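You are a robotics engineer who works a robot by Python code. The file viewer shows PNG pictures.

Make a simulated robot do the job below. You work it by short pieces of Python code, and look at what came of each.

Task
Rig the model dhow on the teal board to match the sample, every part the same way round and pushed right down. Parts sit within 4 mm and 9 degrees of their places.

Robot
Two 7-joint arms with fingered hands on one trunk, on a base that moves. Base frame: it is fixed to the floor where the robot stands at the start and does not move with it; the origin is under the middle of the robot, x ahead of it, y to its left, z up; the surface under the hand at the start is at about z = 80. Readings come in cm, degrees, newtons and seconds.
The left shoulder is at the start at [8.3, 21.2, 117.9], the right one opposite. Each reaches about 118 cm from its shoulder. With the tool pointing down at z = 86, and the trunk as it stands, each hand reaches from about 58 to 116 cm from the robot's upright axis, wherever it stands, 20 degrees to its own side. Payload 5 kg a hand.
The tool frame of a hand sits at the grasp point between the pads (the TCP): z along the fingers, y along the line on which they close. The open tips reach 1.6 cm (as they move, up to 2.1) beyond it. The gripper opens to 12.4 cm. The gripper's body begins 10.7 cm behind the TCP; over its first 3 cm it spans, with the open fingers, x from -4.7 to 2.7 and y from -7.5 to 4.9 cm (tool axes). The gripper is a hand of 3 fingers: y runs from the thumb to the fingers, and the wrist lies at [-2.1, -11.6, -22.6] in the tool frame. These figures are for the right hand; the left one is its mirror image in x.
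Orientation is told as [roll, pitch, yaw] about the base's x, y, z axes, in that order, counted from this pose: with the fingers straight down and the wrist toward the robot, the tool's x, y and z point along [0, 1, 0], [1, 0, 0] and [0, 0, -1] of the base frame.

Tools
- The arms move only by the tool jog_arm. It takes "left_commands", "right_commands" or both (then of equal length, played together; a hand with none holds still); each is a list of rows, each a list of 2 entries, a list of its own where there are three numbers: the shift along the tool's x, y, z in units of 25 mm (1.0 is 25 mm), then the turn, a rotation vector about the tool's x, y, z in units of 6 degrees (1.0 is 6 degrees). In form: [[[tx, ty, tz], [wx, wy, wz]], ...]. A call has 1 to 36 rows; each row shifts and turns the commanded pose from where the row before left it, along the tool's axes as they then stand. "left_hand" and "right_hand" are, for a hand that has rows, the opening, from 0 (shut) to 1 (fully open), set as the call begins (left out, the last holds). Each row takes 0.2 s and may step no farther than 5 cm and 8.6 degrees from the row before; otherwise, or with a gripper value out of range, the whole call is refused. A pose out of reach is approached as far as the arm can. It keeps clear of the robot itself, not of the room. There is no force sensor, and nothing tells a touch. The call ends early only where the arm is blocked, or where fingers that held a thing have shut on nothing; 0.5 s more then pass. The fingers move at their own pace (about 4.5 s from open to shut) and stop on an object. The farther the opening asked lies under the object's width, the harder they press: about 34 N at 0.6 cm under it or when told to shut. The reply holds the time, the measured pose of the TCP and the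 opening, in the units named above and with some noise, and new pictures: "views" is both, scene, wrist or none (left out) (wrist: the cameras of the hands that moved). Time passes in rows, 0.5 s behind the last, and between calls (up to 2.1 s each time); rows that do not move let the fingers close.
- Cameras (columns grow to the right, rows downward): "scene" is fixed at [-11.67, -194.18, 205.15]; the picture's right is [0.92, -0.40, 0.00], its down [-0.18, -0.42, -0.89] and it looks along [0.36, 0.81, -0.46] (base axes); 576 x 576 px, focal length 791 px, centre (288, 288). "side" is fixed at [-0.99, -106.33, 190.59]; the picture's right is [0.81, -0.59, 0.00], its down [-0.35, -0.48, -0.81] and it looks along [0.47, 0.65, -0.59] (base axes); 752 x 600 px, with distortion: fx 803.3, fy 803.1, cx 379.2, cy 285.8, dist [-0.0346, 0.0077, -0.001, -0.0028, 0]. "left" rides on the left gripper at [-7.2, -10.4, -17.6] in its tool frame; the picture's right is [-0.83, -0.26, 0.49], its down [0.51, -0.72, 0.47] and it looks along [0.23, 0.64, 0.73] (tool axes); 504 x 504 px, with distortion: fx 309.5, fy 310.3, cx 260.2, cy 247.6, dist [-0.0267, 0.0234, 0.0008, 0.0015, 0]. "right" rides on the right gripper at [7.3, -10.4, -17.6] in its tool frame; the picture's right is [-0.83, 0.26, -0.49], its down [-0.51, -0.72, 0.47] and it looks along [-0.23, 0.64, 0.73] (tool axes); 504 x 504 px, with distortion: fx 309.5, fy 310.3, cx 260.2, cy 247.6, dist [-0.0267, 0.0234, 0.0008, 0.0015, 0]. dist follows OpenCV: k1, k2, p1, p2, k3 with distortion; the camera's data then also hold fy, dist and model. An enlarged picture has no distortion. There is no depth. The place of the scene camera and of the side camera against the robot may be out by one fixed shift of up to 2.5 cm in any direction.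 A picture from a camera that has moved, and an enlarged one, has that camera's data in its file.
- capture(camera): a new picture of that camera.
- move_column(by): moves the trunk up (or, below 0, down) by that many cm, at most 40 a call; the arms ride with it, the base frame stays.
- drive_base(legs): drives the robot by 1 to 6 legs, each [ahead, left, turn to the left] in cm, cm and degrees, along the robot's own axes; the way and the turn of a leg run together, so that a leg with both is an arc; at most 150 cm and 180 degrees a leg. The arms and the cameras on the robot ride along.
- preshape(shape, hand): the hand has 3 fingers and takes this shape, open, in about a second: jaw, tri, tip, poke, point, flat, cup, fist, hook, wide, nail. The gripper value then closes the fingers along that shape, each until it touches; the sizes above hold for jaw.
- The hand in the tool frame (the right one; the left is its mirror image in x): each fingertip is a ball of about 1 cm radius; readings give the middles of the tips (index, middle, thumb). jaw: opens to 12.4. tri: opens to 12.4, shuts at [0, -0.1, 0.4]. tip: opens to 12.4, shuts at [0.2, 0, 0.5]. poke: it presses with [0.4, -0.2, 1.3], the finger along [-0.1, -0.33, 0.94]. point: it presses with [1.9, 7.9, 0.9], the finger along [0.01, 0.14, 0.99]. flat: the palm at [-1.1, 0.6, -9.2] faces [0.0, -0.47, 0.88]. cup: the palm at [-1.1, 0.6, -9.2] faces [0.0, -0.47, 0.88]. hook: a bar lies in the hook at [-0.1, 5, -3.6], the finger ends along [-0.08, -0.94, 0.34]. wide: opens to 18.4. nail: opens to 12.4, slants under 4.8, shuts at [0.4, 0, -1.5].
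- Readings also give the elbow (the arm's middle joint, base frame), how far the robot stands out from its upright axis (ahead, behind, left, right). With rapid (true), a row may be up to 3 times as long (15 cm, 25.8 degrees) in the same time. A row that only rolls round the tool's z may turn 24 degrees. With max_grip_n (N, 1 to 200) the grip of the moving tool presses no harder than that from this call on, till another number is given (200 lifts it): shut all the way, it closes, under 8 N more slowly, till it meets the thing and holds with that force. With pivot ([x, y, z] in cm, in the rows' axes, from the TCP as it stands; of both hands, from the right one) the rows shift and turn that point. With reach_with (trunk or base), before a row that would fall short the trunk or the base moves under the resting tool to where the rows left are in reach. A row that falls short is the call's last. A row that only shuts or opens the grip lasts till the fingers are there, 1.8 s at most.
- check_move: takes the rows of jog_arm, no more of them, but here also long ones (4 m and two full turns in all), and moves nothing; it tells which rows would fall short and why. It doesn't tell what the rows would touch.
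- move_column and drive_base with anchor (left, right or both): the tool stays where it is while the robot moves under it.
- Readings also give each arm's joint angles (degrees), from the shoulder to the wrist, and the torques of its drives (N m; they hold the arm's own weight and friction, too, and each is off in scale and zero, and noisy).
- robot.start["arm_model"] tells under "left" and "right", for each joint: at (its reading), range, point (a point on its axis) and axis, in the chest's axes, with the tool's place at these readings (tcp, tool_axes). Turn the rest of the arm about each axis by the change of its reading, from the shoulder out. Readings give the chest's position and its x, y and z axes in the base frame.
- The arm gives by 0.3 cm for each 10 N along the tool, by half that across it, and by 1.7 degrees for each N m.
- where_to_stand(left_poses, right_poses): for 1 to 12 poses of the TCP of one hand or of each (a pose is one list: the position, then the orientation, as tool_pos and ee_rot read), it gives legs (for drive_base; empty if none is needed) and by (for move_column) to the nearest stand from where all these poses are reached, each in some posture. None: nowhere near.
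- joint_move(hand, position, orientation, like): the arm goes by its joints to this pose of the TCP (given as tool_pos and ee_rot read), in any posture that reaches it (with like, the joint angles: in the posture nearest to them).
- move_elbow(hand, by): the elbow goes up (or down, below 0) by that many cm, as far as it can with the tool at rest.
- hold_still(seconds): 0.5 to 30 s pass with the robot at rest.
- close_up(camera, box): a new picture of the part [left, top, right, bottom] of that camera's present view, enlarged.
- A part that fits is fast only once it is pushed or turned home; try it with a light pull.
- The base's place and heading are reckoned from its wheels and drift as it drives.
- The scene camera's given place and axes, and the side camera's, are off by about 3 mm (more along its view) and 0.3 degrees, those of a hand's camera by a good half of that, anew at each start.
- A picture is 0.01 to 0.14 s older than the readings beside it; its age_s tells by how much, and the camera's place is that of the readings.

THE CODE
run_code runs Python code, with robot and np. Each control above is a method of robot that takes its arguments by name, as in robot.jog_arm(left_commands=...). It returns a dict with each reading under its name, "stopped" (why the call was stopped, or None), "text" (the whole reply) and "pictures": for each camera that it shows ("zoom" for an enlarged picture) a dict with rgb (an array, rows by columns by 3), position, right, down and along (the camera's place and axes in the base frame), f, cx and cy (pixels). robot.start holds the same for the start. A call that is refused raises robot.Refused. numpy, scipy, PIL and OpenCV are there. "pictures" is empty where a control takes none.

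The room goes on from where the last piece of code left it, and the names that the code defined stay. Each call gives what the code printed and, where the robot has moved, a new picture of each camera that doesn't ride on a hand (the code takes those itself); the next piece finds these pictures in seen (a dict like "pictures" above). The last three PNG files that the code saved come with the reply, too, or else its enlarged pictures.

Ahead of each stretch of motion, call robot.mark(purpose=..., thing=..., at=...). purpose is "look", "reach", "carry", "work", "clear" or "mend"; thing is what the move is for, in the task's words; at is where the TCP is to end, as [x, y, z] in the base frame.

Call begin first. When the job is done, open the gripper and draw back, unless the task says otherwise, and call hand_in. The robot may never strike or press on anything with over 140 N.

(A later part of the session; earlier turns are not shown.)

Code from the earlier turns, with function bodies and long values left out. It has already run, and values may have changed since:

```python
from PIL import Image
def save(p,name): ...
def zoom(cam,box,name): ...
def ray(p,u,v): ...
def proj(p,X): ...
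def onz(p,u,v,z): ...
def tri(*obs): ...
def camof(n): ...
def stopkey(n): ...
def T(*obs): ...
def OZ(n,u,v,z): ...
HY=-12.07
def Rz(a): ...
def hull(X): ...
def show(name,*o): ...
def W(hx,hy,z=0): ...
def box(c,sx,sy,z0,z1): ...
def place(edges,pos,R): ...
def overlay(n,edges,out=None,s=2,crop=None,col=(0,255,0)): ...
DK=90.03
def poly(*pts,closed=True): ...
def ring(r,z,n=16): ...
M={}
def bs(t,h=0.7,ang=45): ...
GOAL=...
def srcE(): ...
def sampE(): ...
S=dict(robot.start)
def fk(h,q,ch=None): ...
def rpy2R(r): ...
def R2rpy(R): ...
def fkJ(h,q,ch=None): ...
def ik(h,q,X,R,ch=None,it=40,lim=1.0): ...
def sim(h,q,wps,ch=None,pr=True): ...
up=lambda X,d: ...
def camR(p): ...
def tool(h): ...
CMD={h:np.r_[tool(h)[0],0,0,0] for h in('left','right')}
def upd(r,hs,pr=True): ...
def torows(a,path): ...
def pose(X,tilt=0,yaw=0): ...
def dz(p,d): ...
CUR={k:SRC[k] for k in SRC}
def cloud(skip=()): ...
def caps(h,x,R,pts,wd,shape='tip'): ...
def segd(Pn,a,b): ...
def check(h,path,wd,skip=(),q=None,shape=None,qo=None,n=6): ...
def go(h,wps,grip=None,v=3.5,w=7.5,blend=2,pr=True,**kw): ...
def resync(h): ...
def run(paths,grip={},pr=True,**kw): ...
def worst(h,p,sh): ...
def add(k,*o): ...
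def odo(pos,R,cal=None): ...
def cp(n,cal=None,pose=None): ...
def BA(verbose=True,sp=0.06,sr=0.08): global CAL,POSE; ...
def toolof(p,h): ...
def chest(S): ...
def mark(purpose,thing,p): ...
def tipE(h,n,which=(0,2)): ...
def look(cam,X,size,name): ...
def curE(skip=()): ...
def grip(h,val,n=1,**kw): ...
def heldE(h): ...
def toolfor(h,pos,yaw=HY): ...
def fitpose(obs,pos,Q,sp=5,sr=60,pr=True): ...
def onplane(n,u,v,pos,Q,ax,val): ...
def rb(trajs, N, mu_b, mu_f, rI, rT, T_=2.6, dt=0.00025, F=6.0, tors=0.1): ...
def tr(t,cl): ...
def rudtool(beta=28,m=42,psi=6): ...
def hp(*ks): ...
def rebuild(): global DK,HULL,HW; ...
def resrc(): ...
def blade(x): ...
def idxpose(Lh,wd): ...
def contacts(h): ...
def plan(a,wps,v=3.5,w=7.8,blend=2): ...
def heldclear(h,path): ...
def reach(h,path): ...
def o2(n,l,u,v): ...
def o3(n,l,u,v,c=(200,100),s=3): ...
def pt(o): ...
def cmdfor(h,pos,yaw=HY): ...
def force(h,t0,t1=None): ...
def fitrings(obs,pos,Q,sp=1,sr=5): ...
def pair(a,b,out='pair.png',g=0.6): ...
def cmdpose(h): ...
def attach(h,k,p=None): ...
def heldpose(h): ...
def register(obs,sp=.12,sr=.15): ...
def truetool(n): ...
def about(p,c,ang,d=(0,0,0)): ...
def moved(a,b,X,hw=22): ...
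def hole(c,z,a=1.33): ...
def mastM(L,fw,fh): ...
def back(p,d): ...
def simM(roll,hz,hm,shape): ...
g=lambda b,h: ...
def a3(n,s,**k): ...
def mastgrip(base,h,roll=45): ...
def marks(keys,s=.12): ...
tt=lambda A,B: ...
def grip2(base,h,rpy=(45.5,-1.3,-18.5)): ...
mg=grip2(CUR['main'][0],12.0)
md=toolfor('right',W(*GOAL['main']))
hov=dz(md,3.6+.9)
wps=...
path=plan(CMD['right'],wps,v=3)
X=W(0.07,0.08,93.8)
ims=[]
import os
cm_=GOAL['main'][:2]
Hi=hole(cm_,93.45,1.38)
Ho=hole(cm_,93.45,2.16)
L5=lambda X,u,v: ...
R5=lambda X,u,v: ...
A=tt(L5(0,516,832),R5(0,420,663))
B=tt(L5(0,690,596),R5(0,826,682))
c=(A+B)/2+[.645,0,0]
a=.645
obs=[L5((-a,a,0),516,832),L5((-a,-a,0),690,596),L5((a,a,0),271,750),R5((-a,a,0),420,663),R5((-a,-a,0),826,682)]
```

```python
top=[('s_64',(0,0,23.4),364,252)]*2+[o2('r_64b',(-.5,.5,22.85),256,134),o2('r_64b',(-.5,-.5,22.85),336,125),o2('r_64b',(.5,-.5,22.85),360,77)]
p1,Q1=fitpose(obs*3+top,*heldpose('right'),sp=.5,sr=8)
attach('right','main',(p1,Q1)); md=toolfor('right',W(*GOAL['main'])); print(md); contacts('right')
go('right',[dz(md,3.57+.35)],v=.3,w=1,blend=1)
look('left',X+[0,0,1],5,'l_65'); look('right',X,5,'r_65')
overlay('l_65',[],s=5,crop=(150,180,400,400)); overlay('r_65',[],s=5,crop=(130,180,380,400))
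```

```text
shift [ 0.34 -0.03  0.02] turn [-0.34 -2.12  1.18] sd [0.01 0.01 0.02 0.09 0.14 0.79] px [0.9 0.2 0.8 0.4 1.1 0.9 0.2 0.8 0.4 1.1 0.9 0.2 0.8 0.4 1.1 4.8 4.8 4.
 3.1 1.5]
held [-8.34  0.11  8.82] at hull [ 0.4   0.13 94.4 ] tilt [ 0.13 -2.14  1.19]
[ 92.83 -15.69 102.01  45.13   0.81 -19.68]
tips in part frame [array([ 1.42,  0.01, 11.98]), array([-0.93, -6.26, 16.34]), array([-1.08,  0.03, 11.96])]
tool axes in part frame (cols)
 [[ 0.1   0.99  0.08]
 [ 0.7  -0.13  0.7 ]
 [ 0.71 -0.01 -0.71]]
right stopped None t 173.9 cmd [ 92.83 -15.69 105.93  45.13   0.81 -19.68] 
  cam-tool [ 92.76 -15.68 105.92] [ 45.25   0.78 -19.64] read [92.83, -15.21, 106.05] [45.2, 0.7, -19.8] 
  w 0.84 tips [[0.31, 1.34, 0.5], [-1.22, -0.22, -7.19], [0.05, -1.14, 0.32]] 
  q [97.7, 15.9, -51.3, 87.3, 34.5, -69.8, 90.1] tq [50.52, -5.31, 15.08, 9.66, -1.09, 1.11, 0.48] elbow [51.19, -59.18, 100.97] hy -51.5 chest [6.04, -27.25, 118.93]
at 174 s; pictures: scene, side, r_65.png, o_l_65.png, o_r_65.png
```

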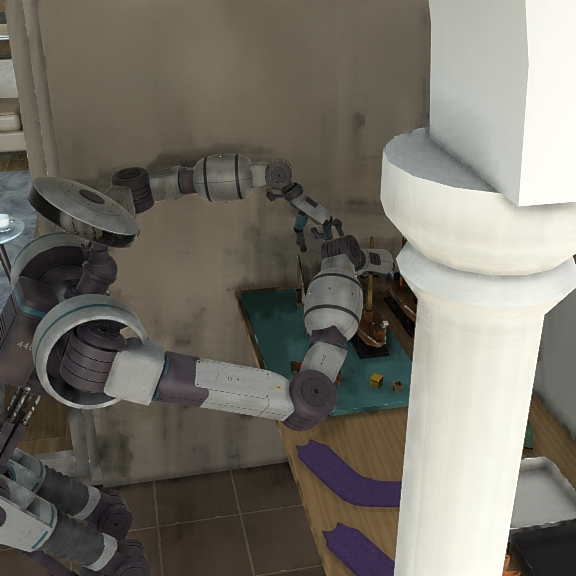

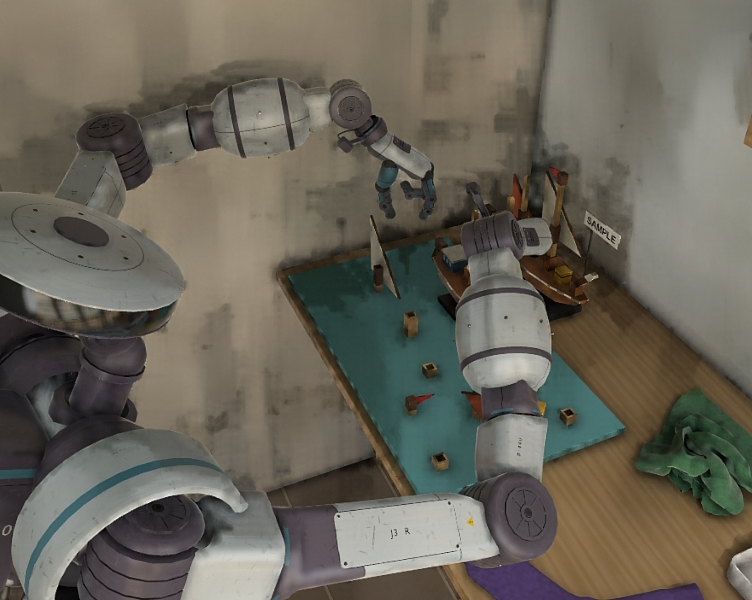

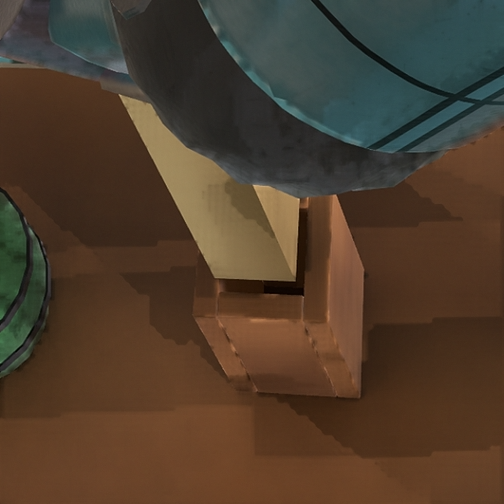

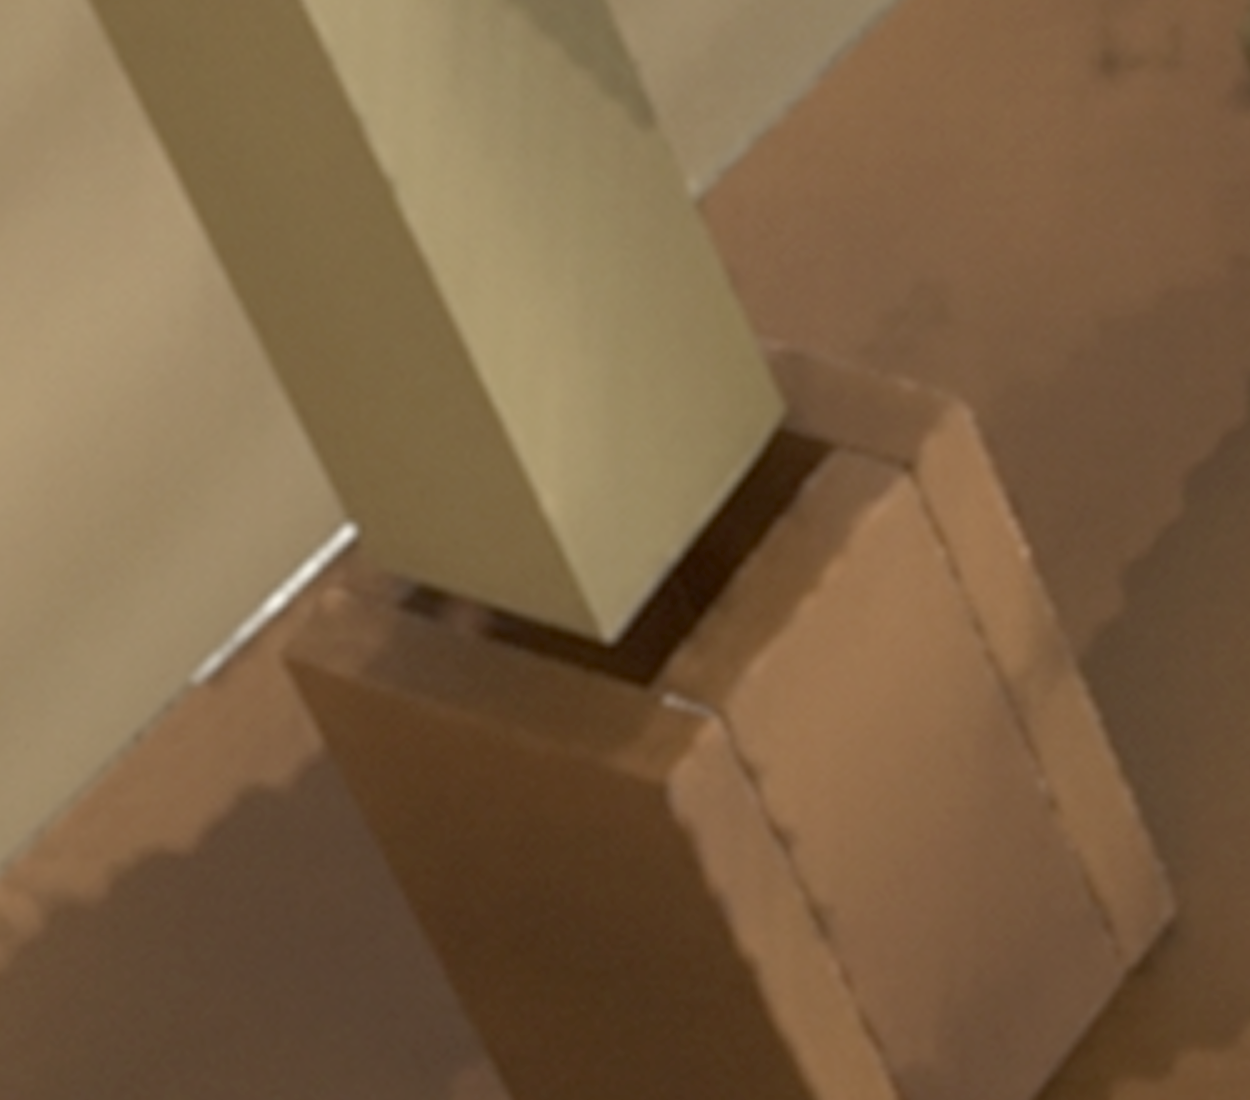

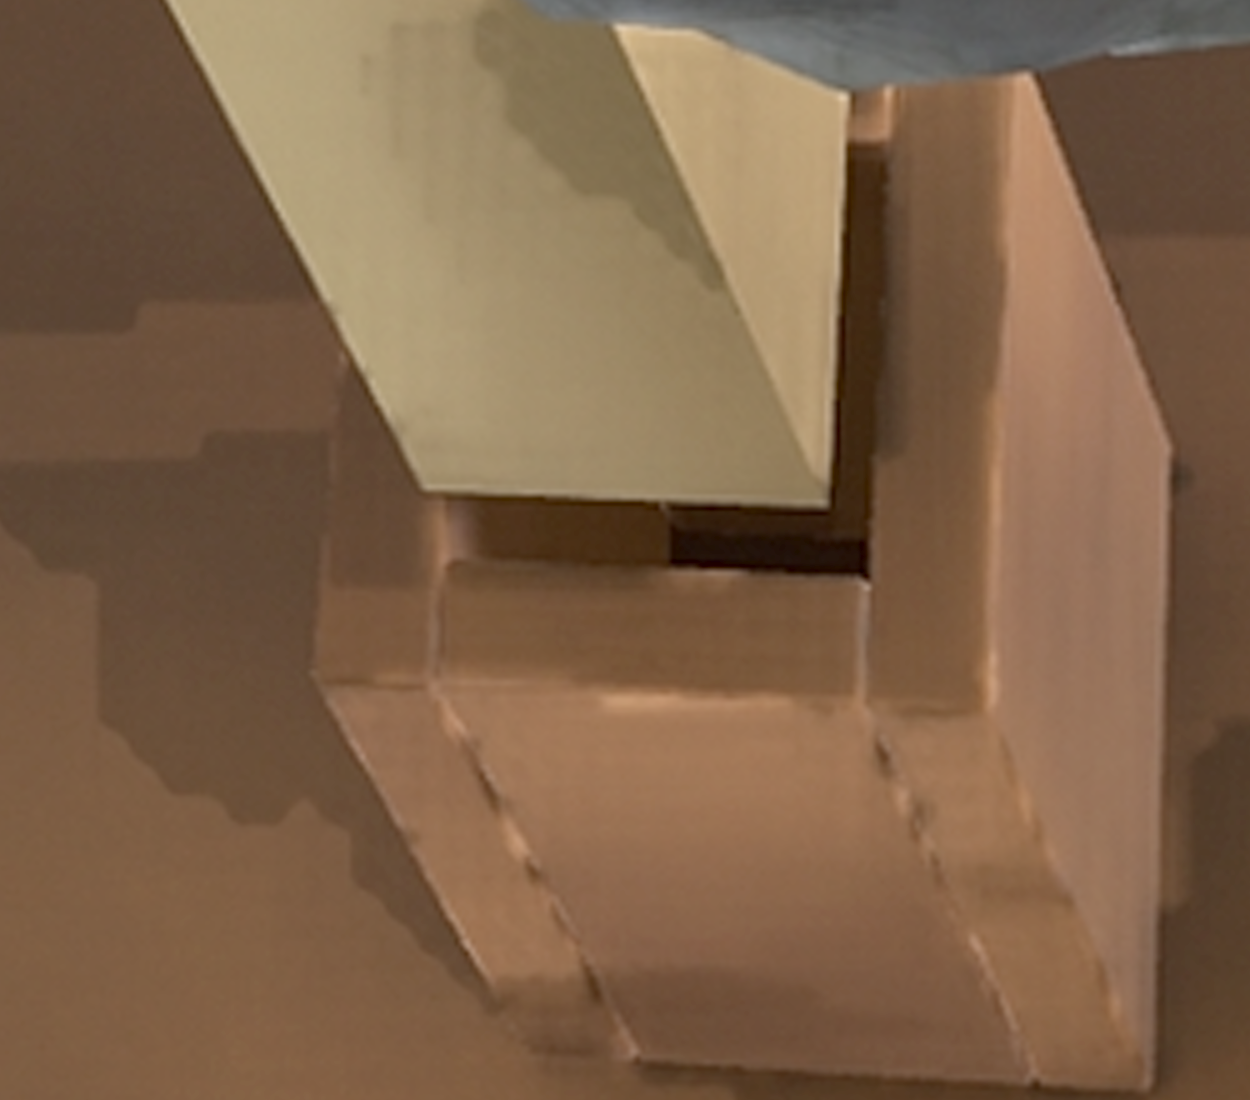

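```python
L5=lambda X,u,v:o3('l_65',X,u,v,(150,180),5); R5=lambda X,u,v:o3('r_65',X,u,v,(130,180),5)
register([L5(Hi['ns'],648,688),L5(Hi['nb'],833,442)]*6); register([R5(Hi['ns'],443,558),R5(Hi['nb'],868,577)]*6)
A=tt(L5(0,611,646),R5(0,425,490)); B=tt(L5(0,788,410),R5(0,830,508)); c=(A+B)/2+[.645,0,0]; print(A,B,c,cm_)
e=np.r_[np.array(cm_)-c[:2],0]; assert np.abs(e).max()<.2
md[:3]+=Rz(HY)@e; md[2]=CMD['right'][2]-(c[2]-DK); print(md)
tq0=S['right_joint torques']
go('right',[dz(md,3.72),dz(md,2.9)],v=.25,blend=1); print(force('right',tq0))
look('left',X+[0,0,1],5,'l_66'); look('right',X,5,'r_66'); pair('l_66','r_66')
```

```text
reg [ 0.    0.09 -0.06  0.11  0.03  0.04] [0.5 0.5 0.5 0.5 0.5 0.5 0.5 0.5 0.5 0.5 0.5 0.5]
reg [-0.09  0.11 -0.02  0.09  0.08  0.04] [0.1 0.3 0.1 0.3 0.1 0.3 0.1 0.3 0.1 0.3 0.1 0.3]
[-0.53  0.79 93.71] [-0.52 -0.52 93.72] [ 0.12  0.14 93.71] (np.float64(0.06004717555663123), np.float64(0.09321867727960645))
[ 92.76 -15.72 102.1   45.13   0.81 -19.68]
right stopped None t 175.2 cmd [ 92.76 -15.72 105.    45.13   0.81 -19.68] 
  cam-tool [ 92.63 -15.64 104.97] [ 45.14   0.76 -19.55] read [92.61, -15.37, 105.0] [45.2, 0.7, -19.8] 
  w 0.84 tips [[0.31, 1.34, 0.5], [-1.22, -0.22, -7.19], [0.05, -1.14, 0.32]] 
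  q [96.9, 16.1, -51.3, 87.6, 34.0, -69.4, 90.1] tq [49.28, -3.79, 15.65, 9.9, -1.06, 1.32, 0.58] elbow [51.24, -59.69, 100.6] hy -52.0 chest [6.04, -27.25, 118.93]
[-0.21  0.24 -0.03]
at 175 s; pictures: scene, side, l_66.png, r_66.png, pair.png
```

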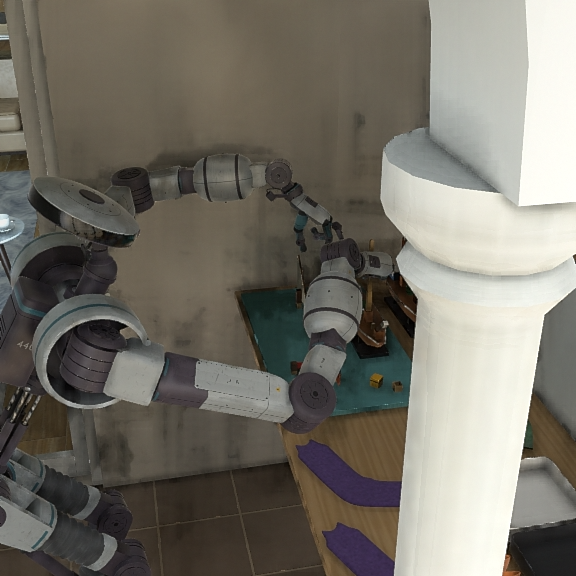

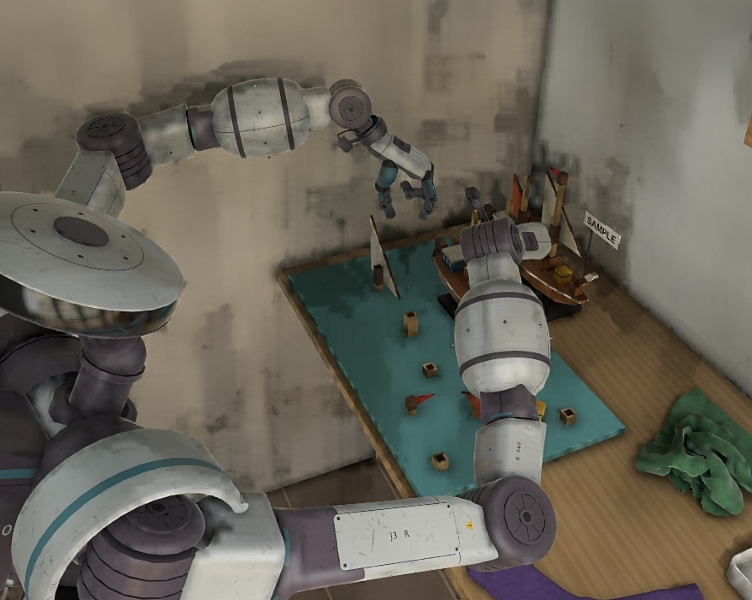

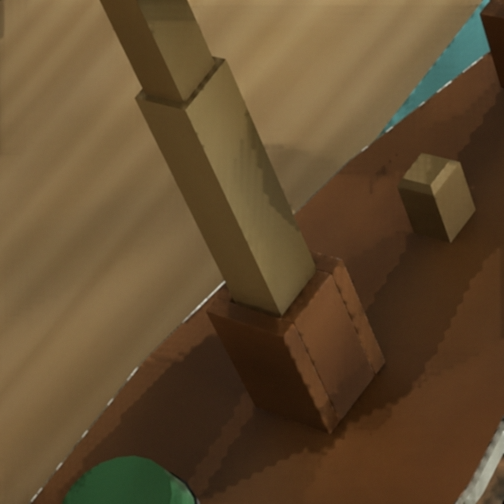

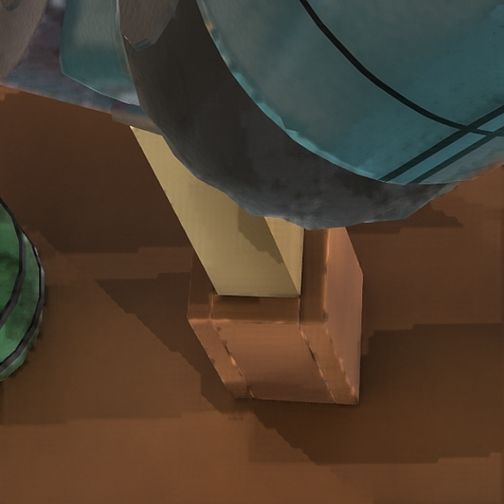

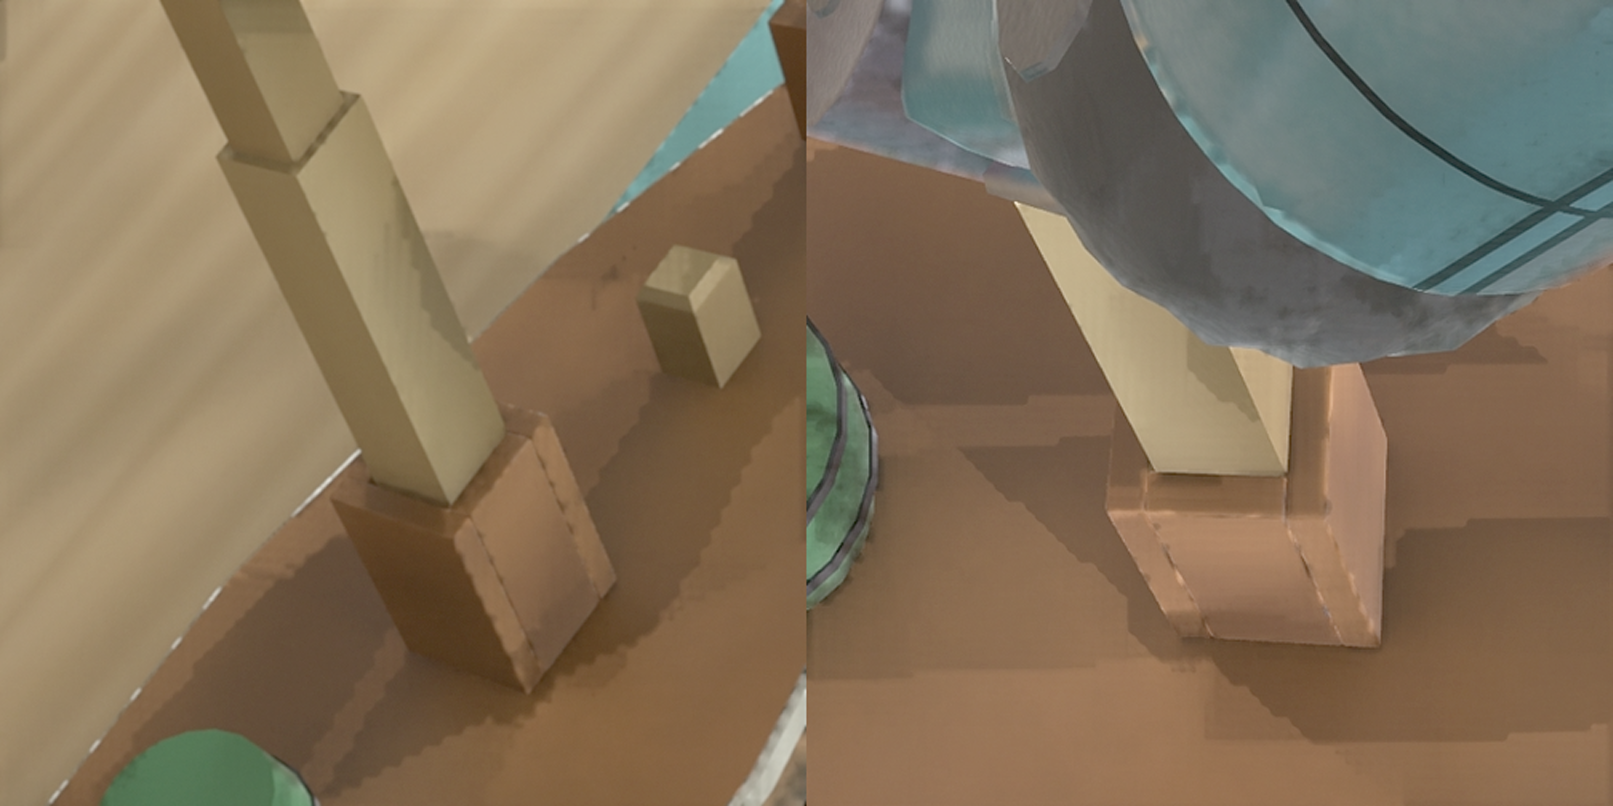

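```python
mark('work','main mast',md)
tq0=S['right_joint torques']
go('right',[(dz(md,.4),.45),(dz(md,-.45),.2)],blend=1); print(force('right',tq0))
E=place(M['main'],W(*GOAL['main'])+[0,0,.2],HY); HE=poly(*[Hi[k] for k in('ns','fs','fb','nb')])
look('left',X+[0,0,1],5,'l_67')
Xc=CUR['crate'][0]+[0,0,1.3]
look('left',Xc,5,'l_67c'); look('scene',Xc,5,'c_67c')
overlay('l_67',E+HE,s=2); overlay('l_67c',curE(),s=4,crop=(130,130,380,380)); overlay('c_67c',curE(),s=6,crop=(210,210,370,370))
```

```text
right stopped None t 177.6 cmd [ 92.76 -15.72 101.65  45.13   0.81 -19.68] 
  cam-tool [ 92.63 -15.59 102.16] [ 45.34   0.53 -19.59] read [92.54, -15.36, 102.1] [45.3, 0.6, -19.8] 
  w 0.84 tips [[0.31, 1.34, 0.5], [-1.22, -0.22, -7.19], [0.18, -1.22, 0.31]] 
  q [94.4, 16.3, -51.6, 87.7, 32.2, -67.4, 90.2] tq [43.54, -2.93, 12.42, 8.04, -0.63, 0.17, 0.32] elbow [50.34, -59.34, 98.62] hy -51.9 chest [5.87, -27.24, 118.9]
[ 0.37 -0.12  6.3 ]
at 178 s; pictures: scene, side, o_l_67.png, o_l_67c.png, o_c_67c.png
```

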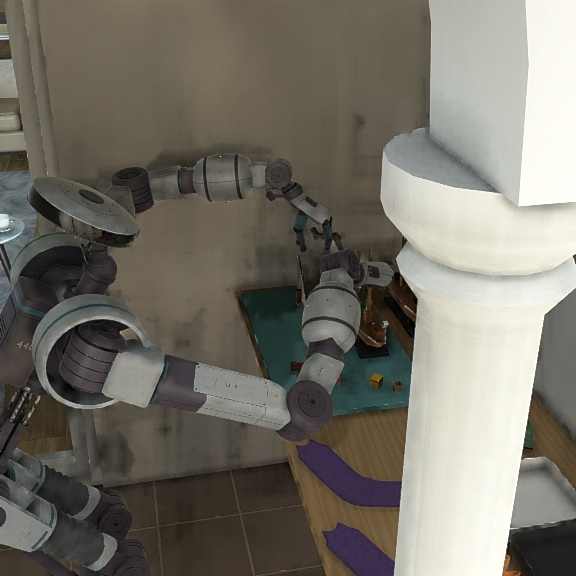

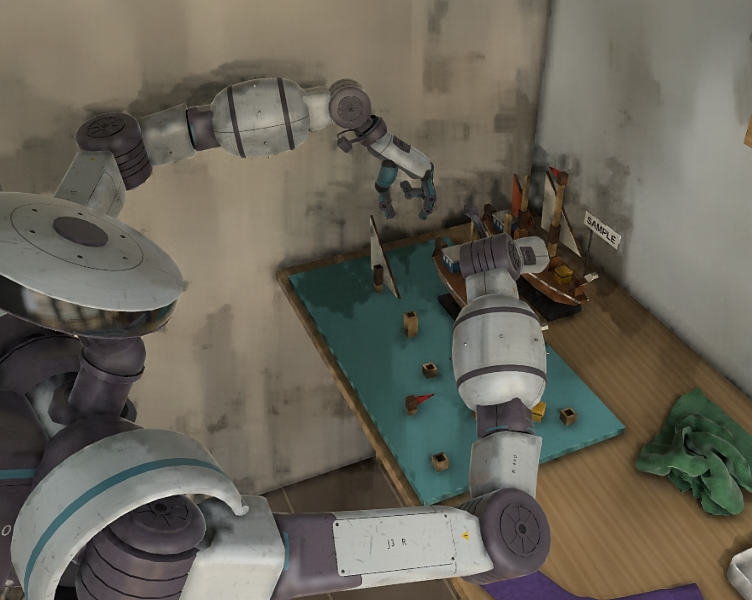

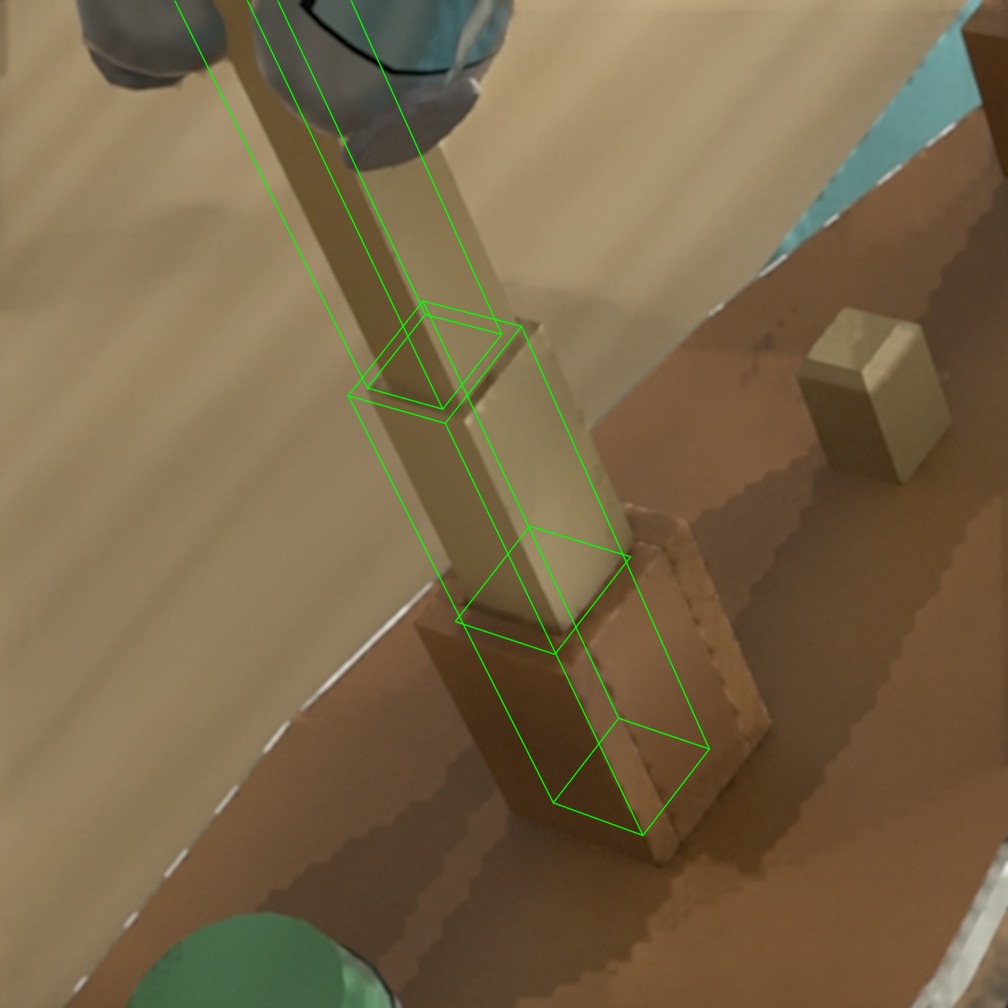

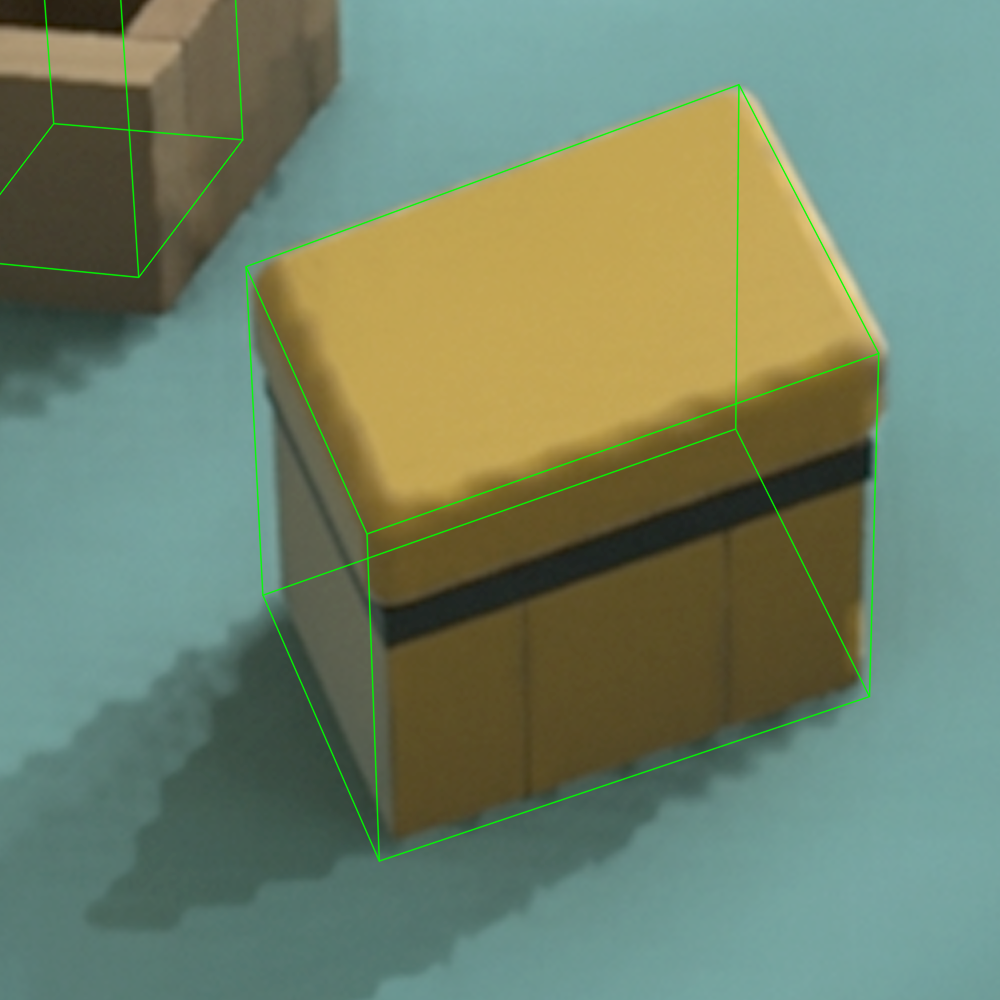

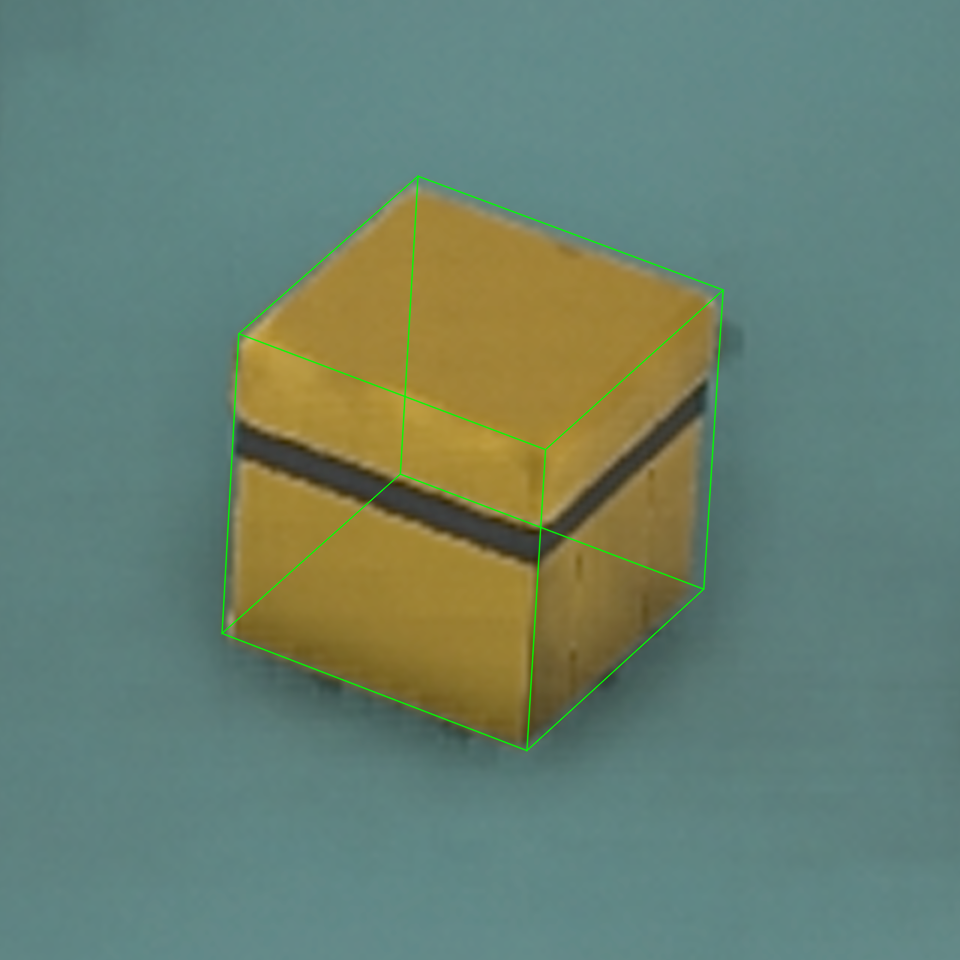

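```python
CUR['main']=(W(*GOAL['main']),HY)
M['mholder']=box((0,0),2.2,2.2,0,1.9); CUR['mholder']=(W(1.05,-24.87,81.8),HY)
M['crate']=box((0,0),2.5,2.5,0,1.95)+box((0,0),2.68,2.68,1.95,2.68)
Lc=lambda X,u,v:o3('l_67c',X,u,v,(130,130),4); Cc=lambda X,u,v:o3('c_67c',X,u,v,(210,210),6)
# local x = seam-face normal (yaw -60)
a=1.25
obs=[Lc((-a,a,0),392,840),Lc((-a,-a,0),864,684),Lc((a,a,0),280,600),Lc((-a,a,1.65),386,648),Lc((-a,-a,1.65),868,478),Cc((a,-a,0),528,742),Cc((-a,-a,0),228,630),Cc((a,a,0),688,592),Cc((a,-a,1.65),536,565),Cc((-a,-a,1.65),236,455),Cc((a,a,1.65),700,415)]
cpos,cQ=fitpose(obs,CUR['crate'][0],-60,sp=.3,sr=np.array([.1,.1,5]))
cy=np.degrees(np.arctan2(cQ[1,0],cQ[0,0])); print(cpos,cy); cpos[2]=81.82; CUR['crate']=(cpos,cy)
a0=dz(md,0)
for roll in(12,17,24):
    print('roll',roll)
    cg=pose(cpos+[0,0,1.75]-Rz(cy)@[0,.1+.35*np.sin(np.radians(roll)),0],roll,cy)
    path=plan(a0,[(back(a0,4),1.5),np.r_[W(-2,-17,104),roll+10,0,-35],dz(cg,13),cg]); q=check('right',path,4.6)
    cd=pose(W(*GOAL['crate'])+[0,0,1.75],roll,-12)
    p=plan(cg,[dz(cg,10),pose(W(-5,-17,101),roll,-40),dz(cd,9),cd]); check('right',p,4,skip=['crate'],q=q)
```

```text
shift [-0.02 -0.03  0.01] turn [0.01 0.   0.8 ] sd [0.02 0.03 0.03 0.1  0.1  0.81] px [2.3 2.7 1.9 2.1 2.7 0.7 2.  0.8 0.7 2.2 1. ]
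[ 84.64 -35.73  81.86] -59.20275379104241
roll 12
rows 16 ikerr 0.02 q [  94   24  -67   92   26 -107  114] elb [ 48. -66.  98.] [('table', (0.1, 'idx', 15)), ('mholder', (0.2, 'idx', 15)), ('crate', (1.0, 'idx', 14)), ('main', (1.8, 'idx', 0)), ('red', (2.7, 'flange', 15)), ('bowsprit', (4.8, 'idx', 8))]
rows 14 ikerr 0.01 q [103  16 -67  79  38 -80  72] elb [ 53. -59. 104.] [('hull', (0.2, 'idx', 13)), ('mholder', (0.5, 'idx', 0)), ('table', (1.0, 'thumb', 0)), ('bowsprit', (2.1, 'mid', 13)), ('red', (3.3, 'flange', 0)), ('main', (3.6, 'idx', 11))]
roll 17
rows 16 ikerr 0.02 q [  89   24  -62   95   20 -106  114] elb [ 47. -66.  95.] [('table', (0.2, 'idx', 15)), ('mholder', (0.3, 'idx', 15)), ('crate', (1.0, 'mid', 15)), ('red', (1.5, 'flange', 15)), ('main', (1.8, 'idx', 0)), ('bowsprit', (4.9, 'thumb', 9))]
rows 14 ikerr 0.01 q [ 99  16 -61  81  36 -78  72] elb [ 52. -60. 101.] [('hull', (0.2, 'idx', 13)), ('mholder', (0.5, 'idx', 0)), ('table', (1.0, 'thumb', 0)), ('bowsprit', (1.8, 'mid', 13)), ('red', (2.1, 'flange', 0)), ('main', (3.6, 'idx', 11))]
roll 24
rows 16 ikerr 0.02 q [  86   26  -60   99   16 -102  117] elb [ 45. -67.  94.] [('red', (-0.2, 'flange', 15)), ('table', (0.2, 'thumb', 15)), ('mholder', (0.3, 'idx', 15)), ('crate', (1.0, 'mid', 15)), ('main', (1.8, 'idx', 0)), ('bowsprit', (4.9, 'thumb', 9))]
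rows 14 ikerr 0.01 q [ 96  18 -59  83  36 -73  74] elb [ 50. -61. 100.] [('hull', (0.2, 'idx', 13)), ('red', (0.5, 'flange', 0)), ('mholder', (0.5, 'idx', 0)), ('table', (1.1, 'idx', 0)), ('bowsprit', (1.3, 'mid', 13)), ('main', (3.6, 'idx', 13))]
at 178 s; pictures: none, as the robot has not moved
```

```python
roll=9
cg=pose(cpos+[0,0,1.35]-rpy2R([roll,0,cy-2])@[.1,-.02,.38],roll,cy-2); print(cg)
path=plan(a0,[(back(a0,4),1.5),np.r_[W(-2.5,-15,105),roll+12,0,-38],dz(cg,13),(dz(cg,3.2),2.5)]); q=check('right',path,4.2); reach('right',np.vstack([path,plan(dz(cg,3.2),[cg])]))
q=check('right',plan(dz(cg,3.2),[cg],1),4,q=q)
cd=pose(W(*GOAL['crate'])+[0,0,1.75],roll,-12)
p=plan(cg,[dz(cg,10),pose(W(-5,-17,101),roll,-40),dz(cd,9),cd]); check('right',p,4,skip=['crate'],q=q)
```

```text
[ 84.51 -35.82  83.53   9.     0.   -61.2 ]
rows 16 ikerr 0.02 q [ 102   24  -73   90   35 -109  117] elb [ 50. -66. 104.] [('crate', (1.5, 'thumb', 15)), ('main', (1.6, 'idx', 0)), ('mholder', (2.0, 'idx', 15)), ('table', (3.3, 'idx', 15)), ('bowsprit', (4.3, 'idx', 8)), ('red', (5.3, 'thumb1', 15))]
every row is in reach
rows 6 ikerr 0.01 q [ 100   24  -74   89   33 -107  118] elb [ 50. -65. 102.] [('table', (0.1, 'idx', 5)), ('mholder', (0.5, 'idx', 5)), ('crate', (0.6, 'thumb', 3)), ('red', (3.6, 'flange', 5)), ('bowsprit', (5.1, 'thumb0', 1)), ('hull', (6.5, 'thumb0', 3))]
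rows 14 ikerr 0.01 q [108  16 -74  77  42 -79  74] elb [ 54. -59. 108.] [('hull', (0.1, 'idx', 13)), ('mholder', (0.6, 'idx', 0)), ('table', (1.0, 'idx', 0)), ('bowsprit', (2.2, 'idx', 6)), ('main', (3.7, 'idx', 13)), ('red', (4.2, 'flange', 0))]
at 178 s; pictures: scene, side
```

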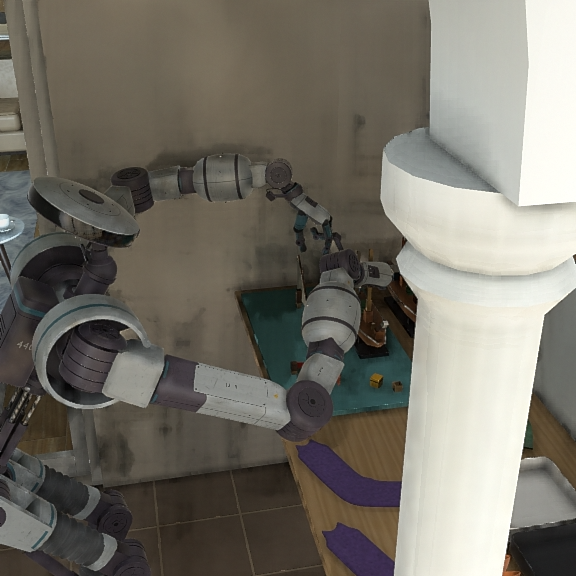

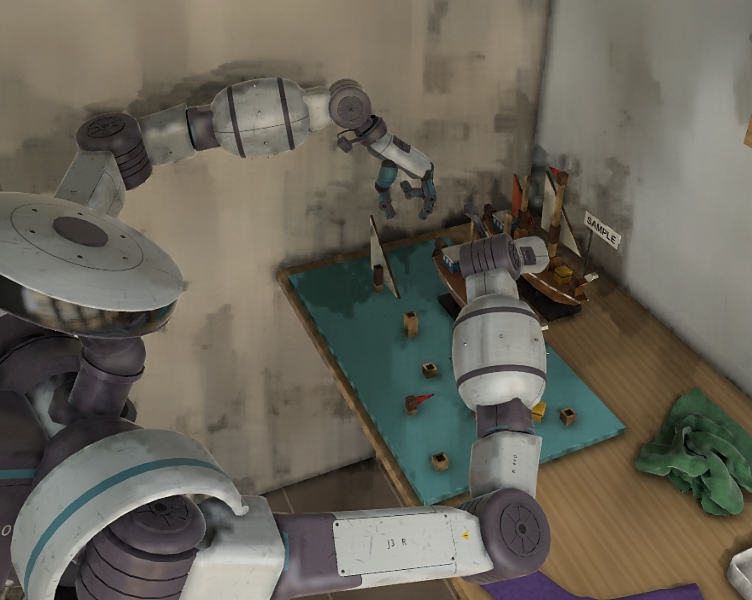

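```python
cg[2]+=.13
path=plan(a0,[(back(a0,4),1.5),np.r_[W(-2.5,-15,105),roll+12,0,-38],dz(cg,13),(dz(cg,3.0),2.2)])
mark('clear','main mast',back(a0,4))
run({'right':np.array([a0]*4)},{'right':3.9/12},pr=False); print(S['right_width'])
assert S['right_width']>2
mark('reach','crate',cg)
run({'right':path})
look('right',cpos+[0,0,2.5],11,'r_68'); overlay('r_68',curE()+tipE('right','r_68'),s=2)
look('left',cpos+[0,0,2.5],11,'l_68'); overlay('l_68',curE()+tipE('right','l_68'),s=2)
look('side',cpos+[0,0,2.5],11,'s_68'); overlay('s_68',curE()+tipE('right','s_68'),s=2,crop=(150,100,600,500))
```

```text
3.52
right stopped None t 182.7 cmd [ 84.51 -35.82  86.66   9.     0.   -61.2 ] 
  cam-tool [ 84.46 -35.71  86.74] [  8.99   0.12 -61.06] read [84.23, -35.41, 86.73] [9.0, 0.0, -61.3] 
  w 4.13 tips [[0.15, 3.02, 0.54], [-1.14, -0.34, -5.71], [0.0, -3.14, 0.37]] 
  q [105.4, 25.1, -78.8, 90.4, 39.3, -107.2, 120.4] tq [47.35, -3.26, 18.89, 6.35, -1.56, -0.34, 0.56] elbow [50.73, -65.54, 106.36] hy -57.8 chest [5.92, -27.23, 118.86]
at 183 s; pictures: scene, side, o_l_68.png, s_68.png, o_s_68.png
```

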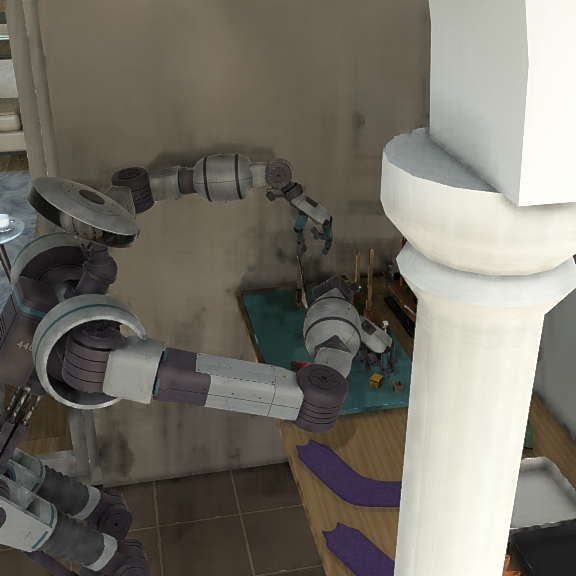

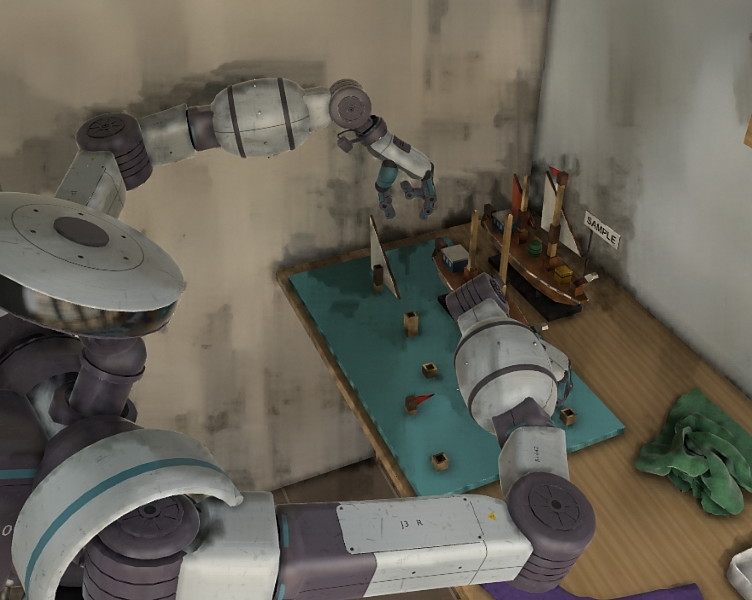

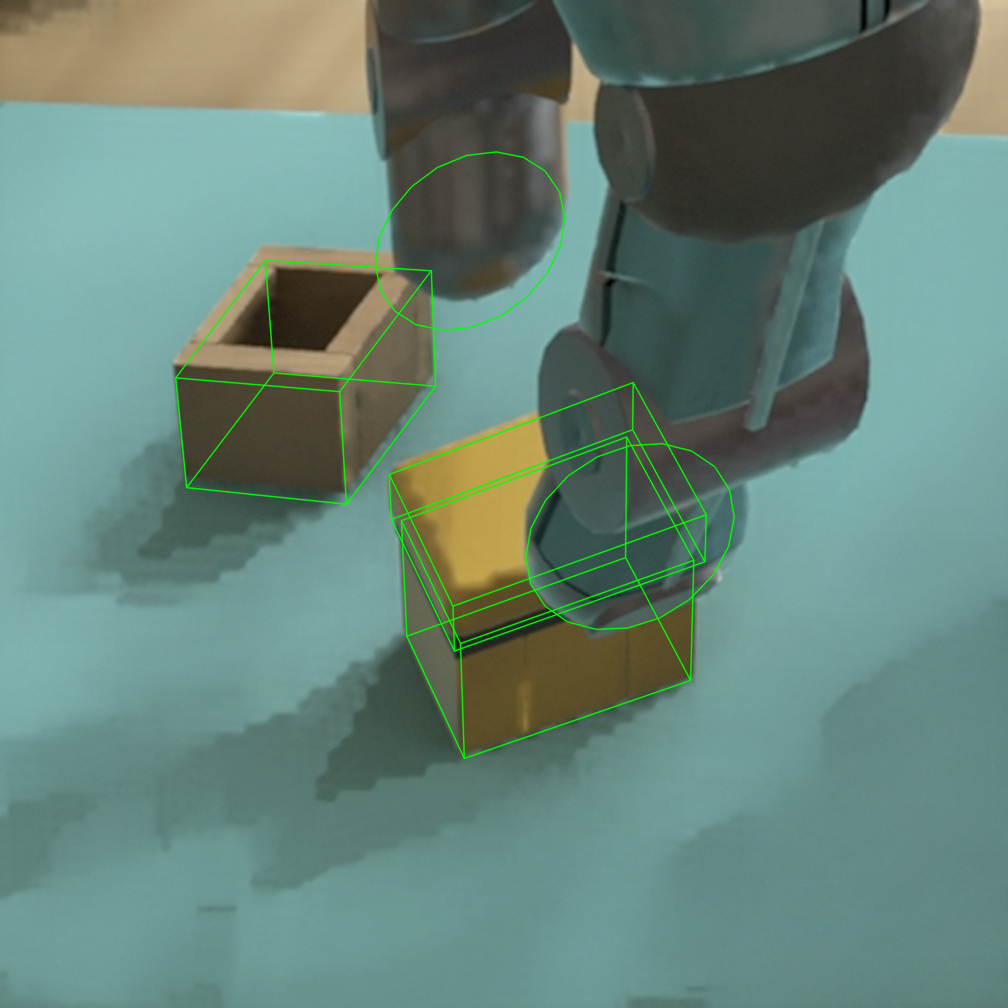

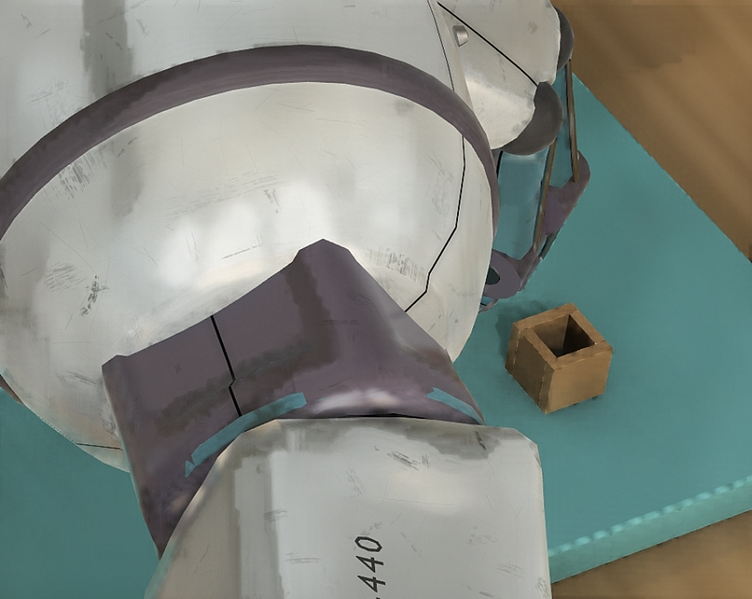

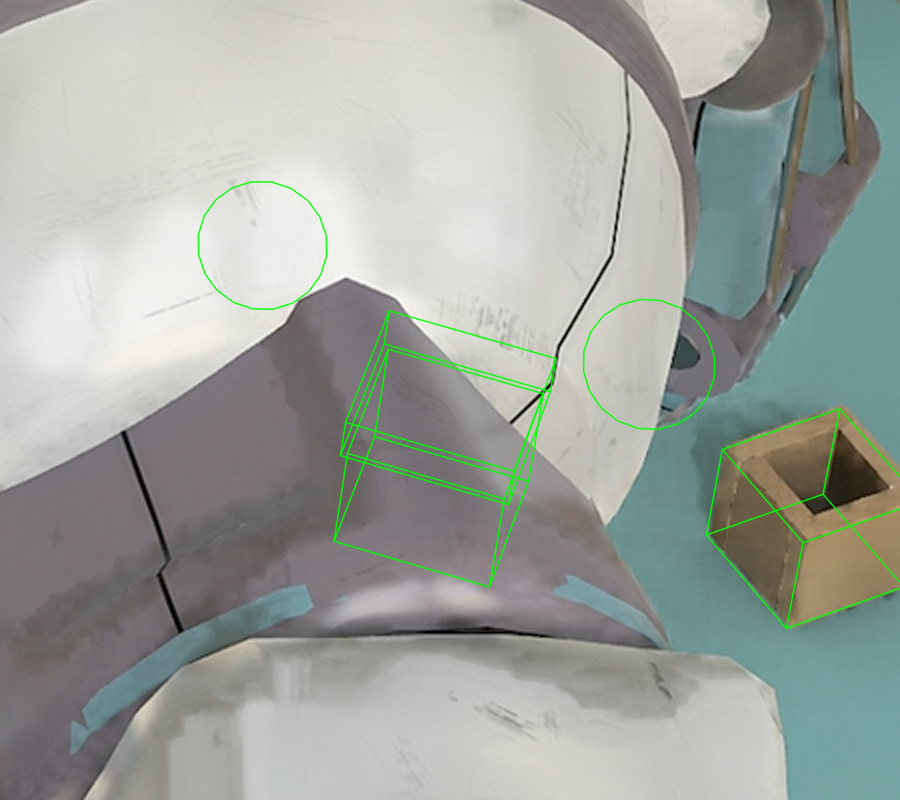

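```python
tq0=S['right_joint torques']
go('right',[cg],grip=3.6/12,v=.7,blend=1,pr=False); print(force('right',tq0),S['right_tool_pos'],S['right_width'])
grip('right',0,max_grip_n=9,pr=False)
if S['right_width']>2.8: grip('right',0,pr=False)
print(S['right_width'],S['right_fingertips'])
look('right',cpos+[0,0,1.5],9,'r_69'); overlay('r_69',curE()+tipE('right','r_69'),s=2)
look('left',cpos+[0,0,1.5],11,'l_69'); overlay('l_69',curE(),s=2)
look('scene',cpos+[0,0,1.3],5,'c_69'); overlay('c_69',curE(),s=5,crop=(190,170,390,370))
overlay('r_69',curE(),s=2);overlay('l_69',curE(),s=2)
```

```text
[-0.48  0.65  1.45] [84.3, -35.49, 83.73] 3.82
2.48 [[0.25, 1.95, 0.43], [-1.25, -0.35, -6.33], [0.04, -2.04, 0.3]]
at 186 s; pictures: scene, side, o_c_69.png, o_r_69.png, o_l_69.png
```

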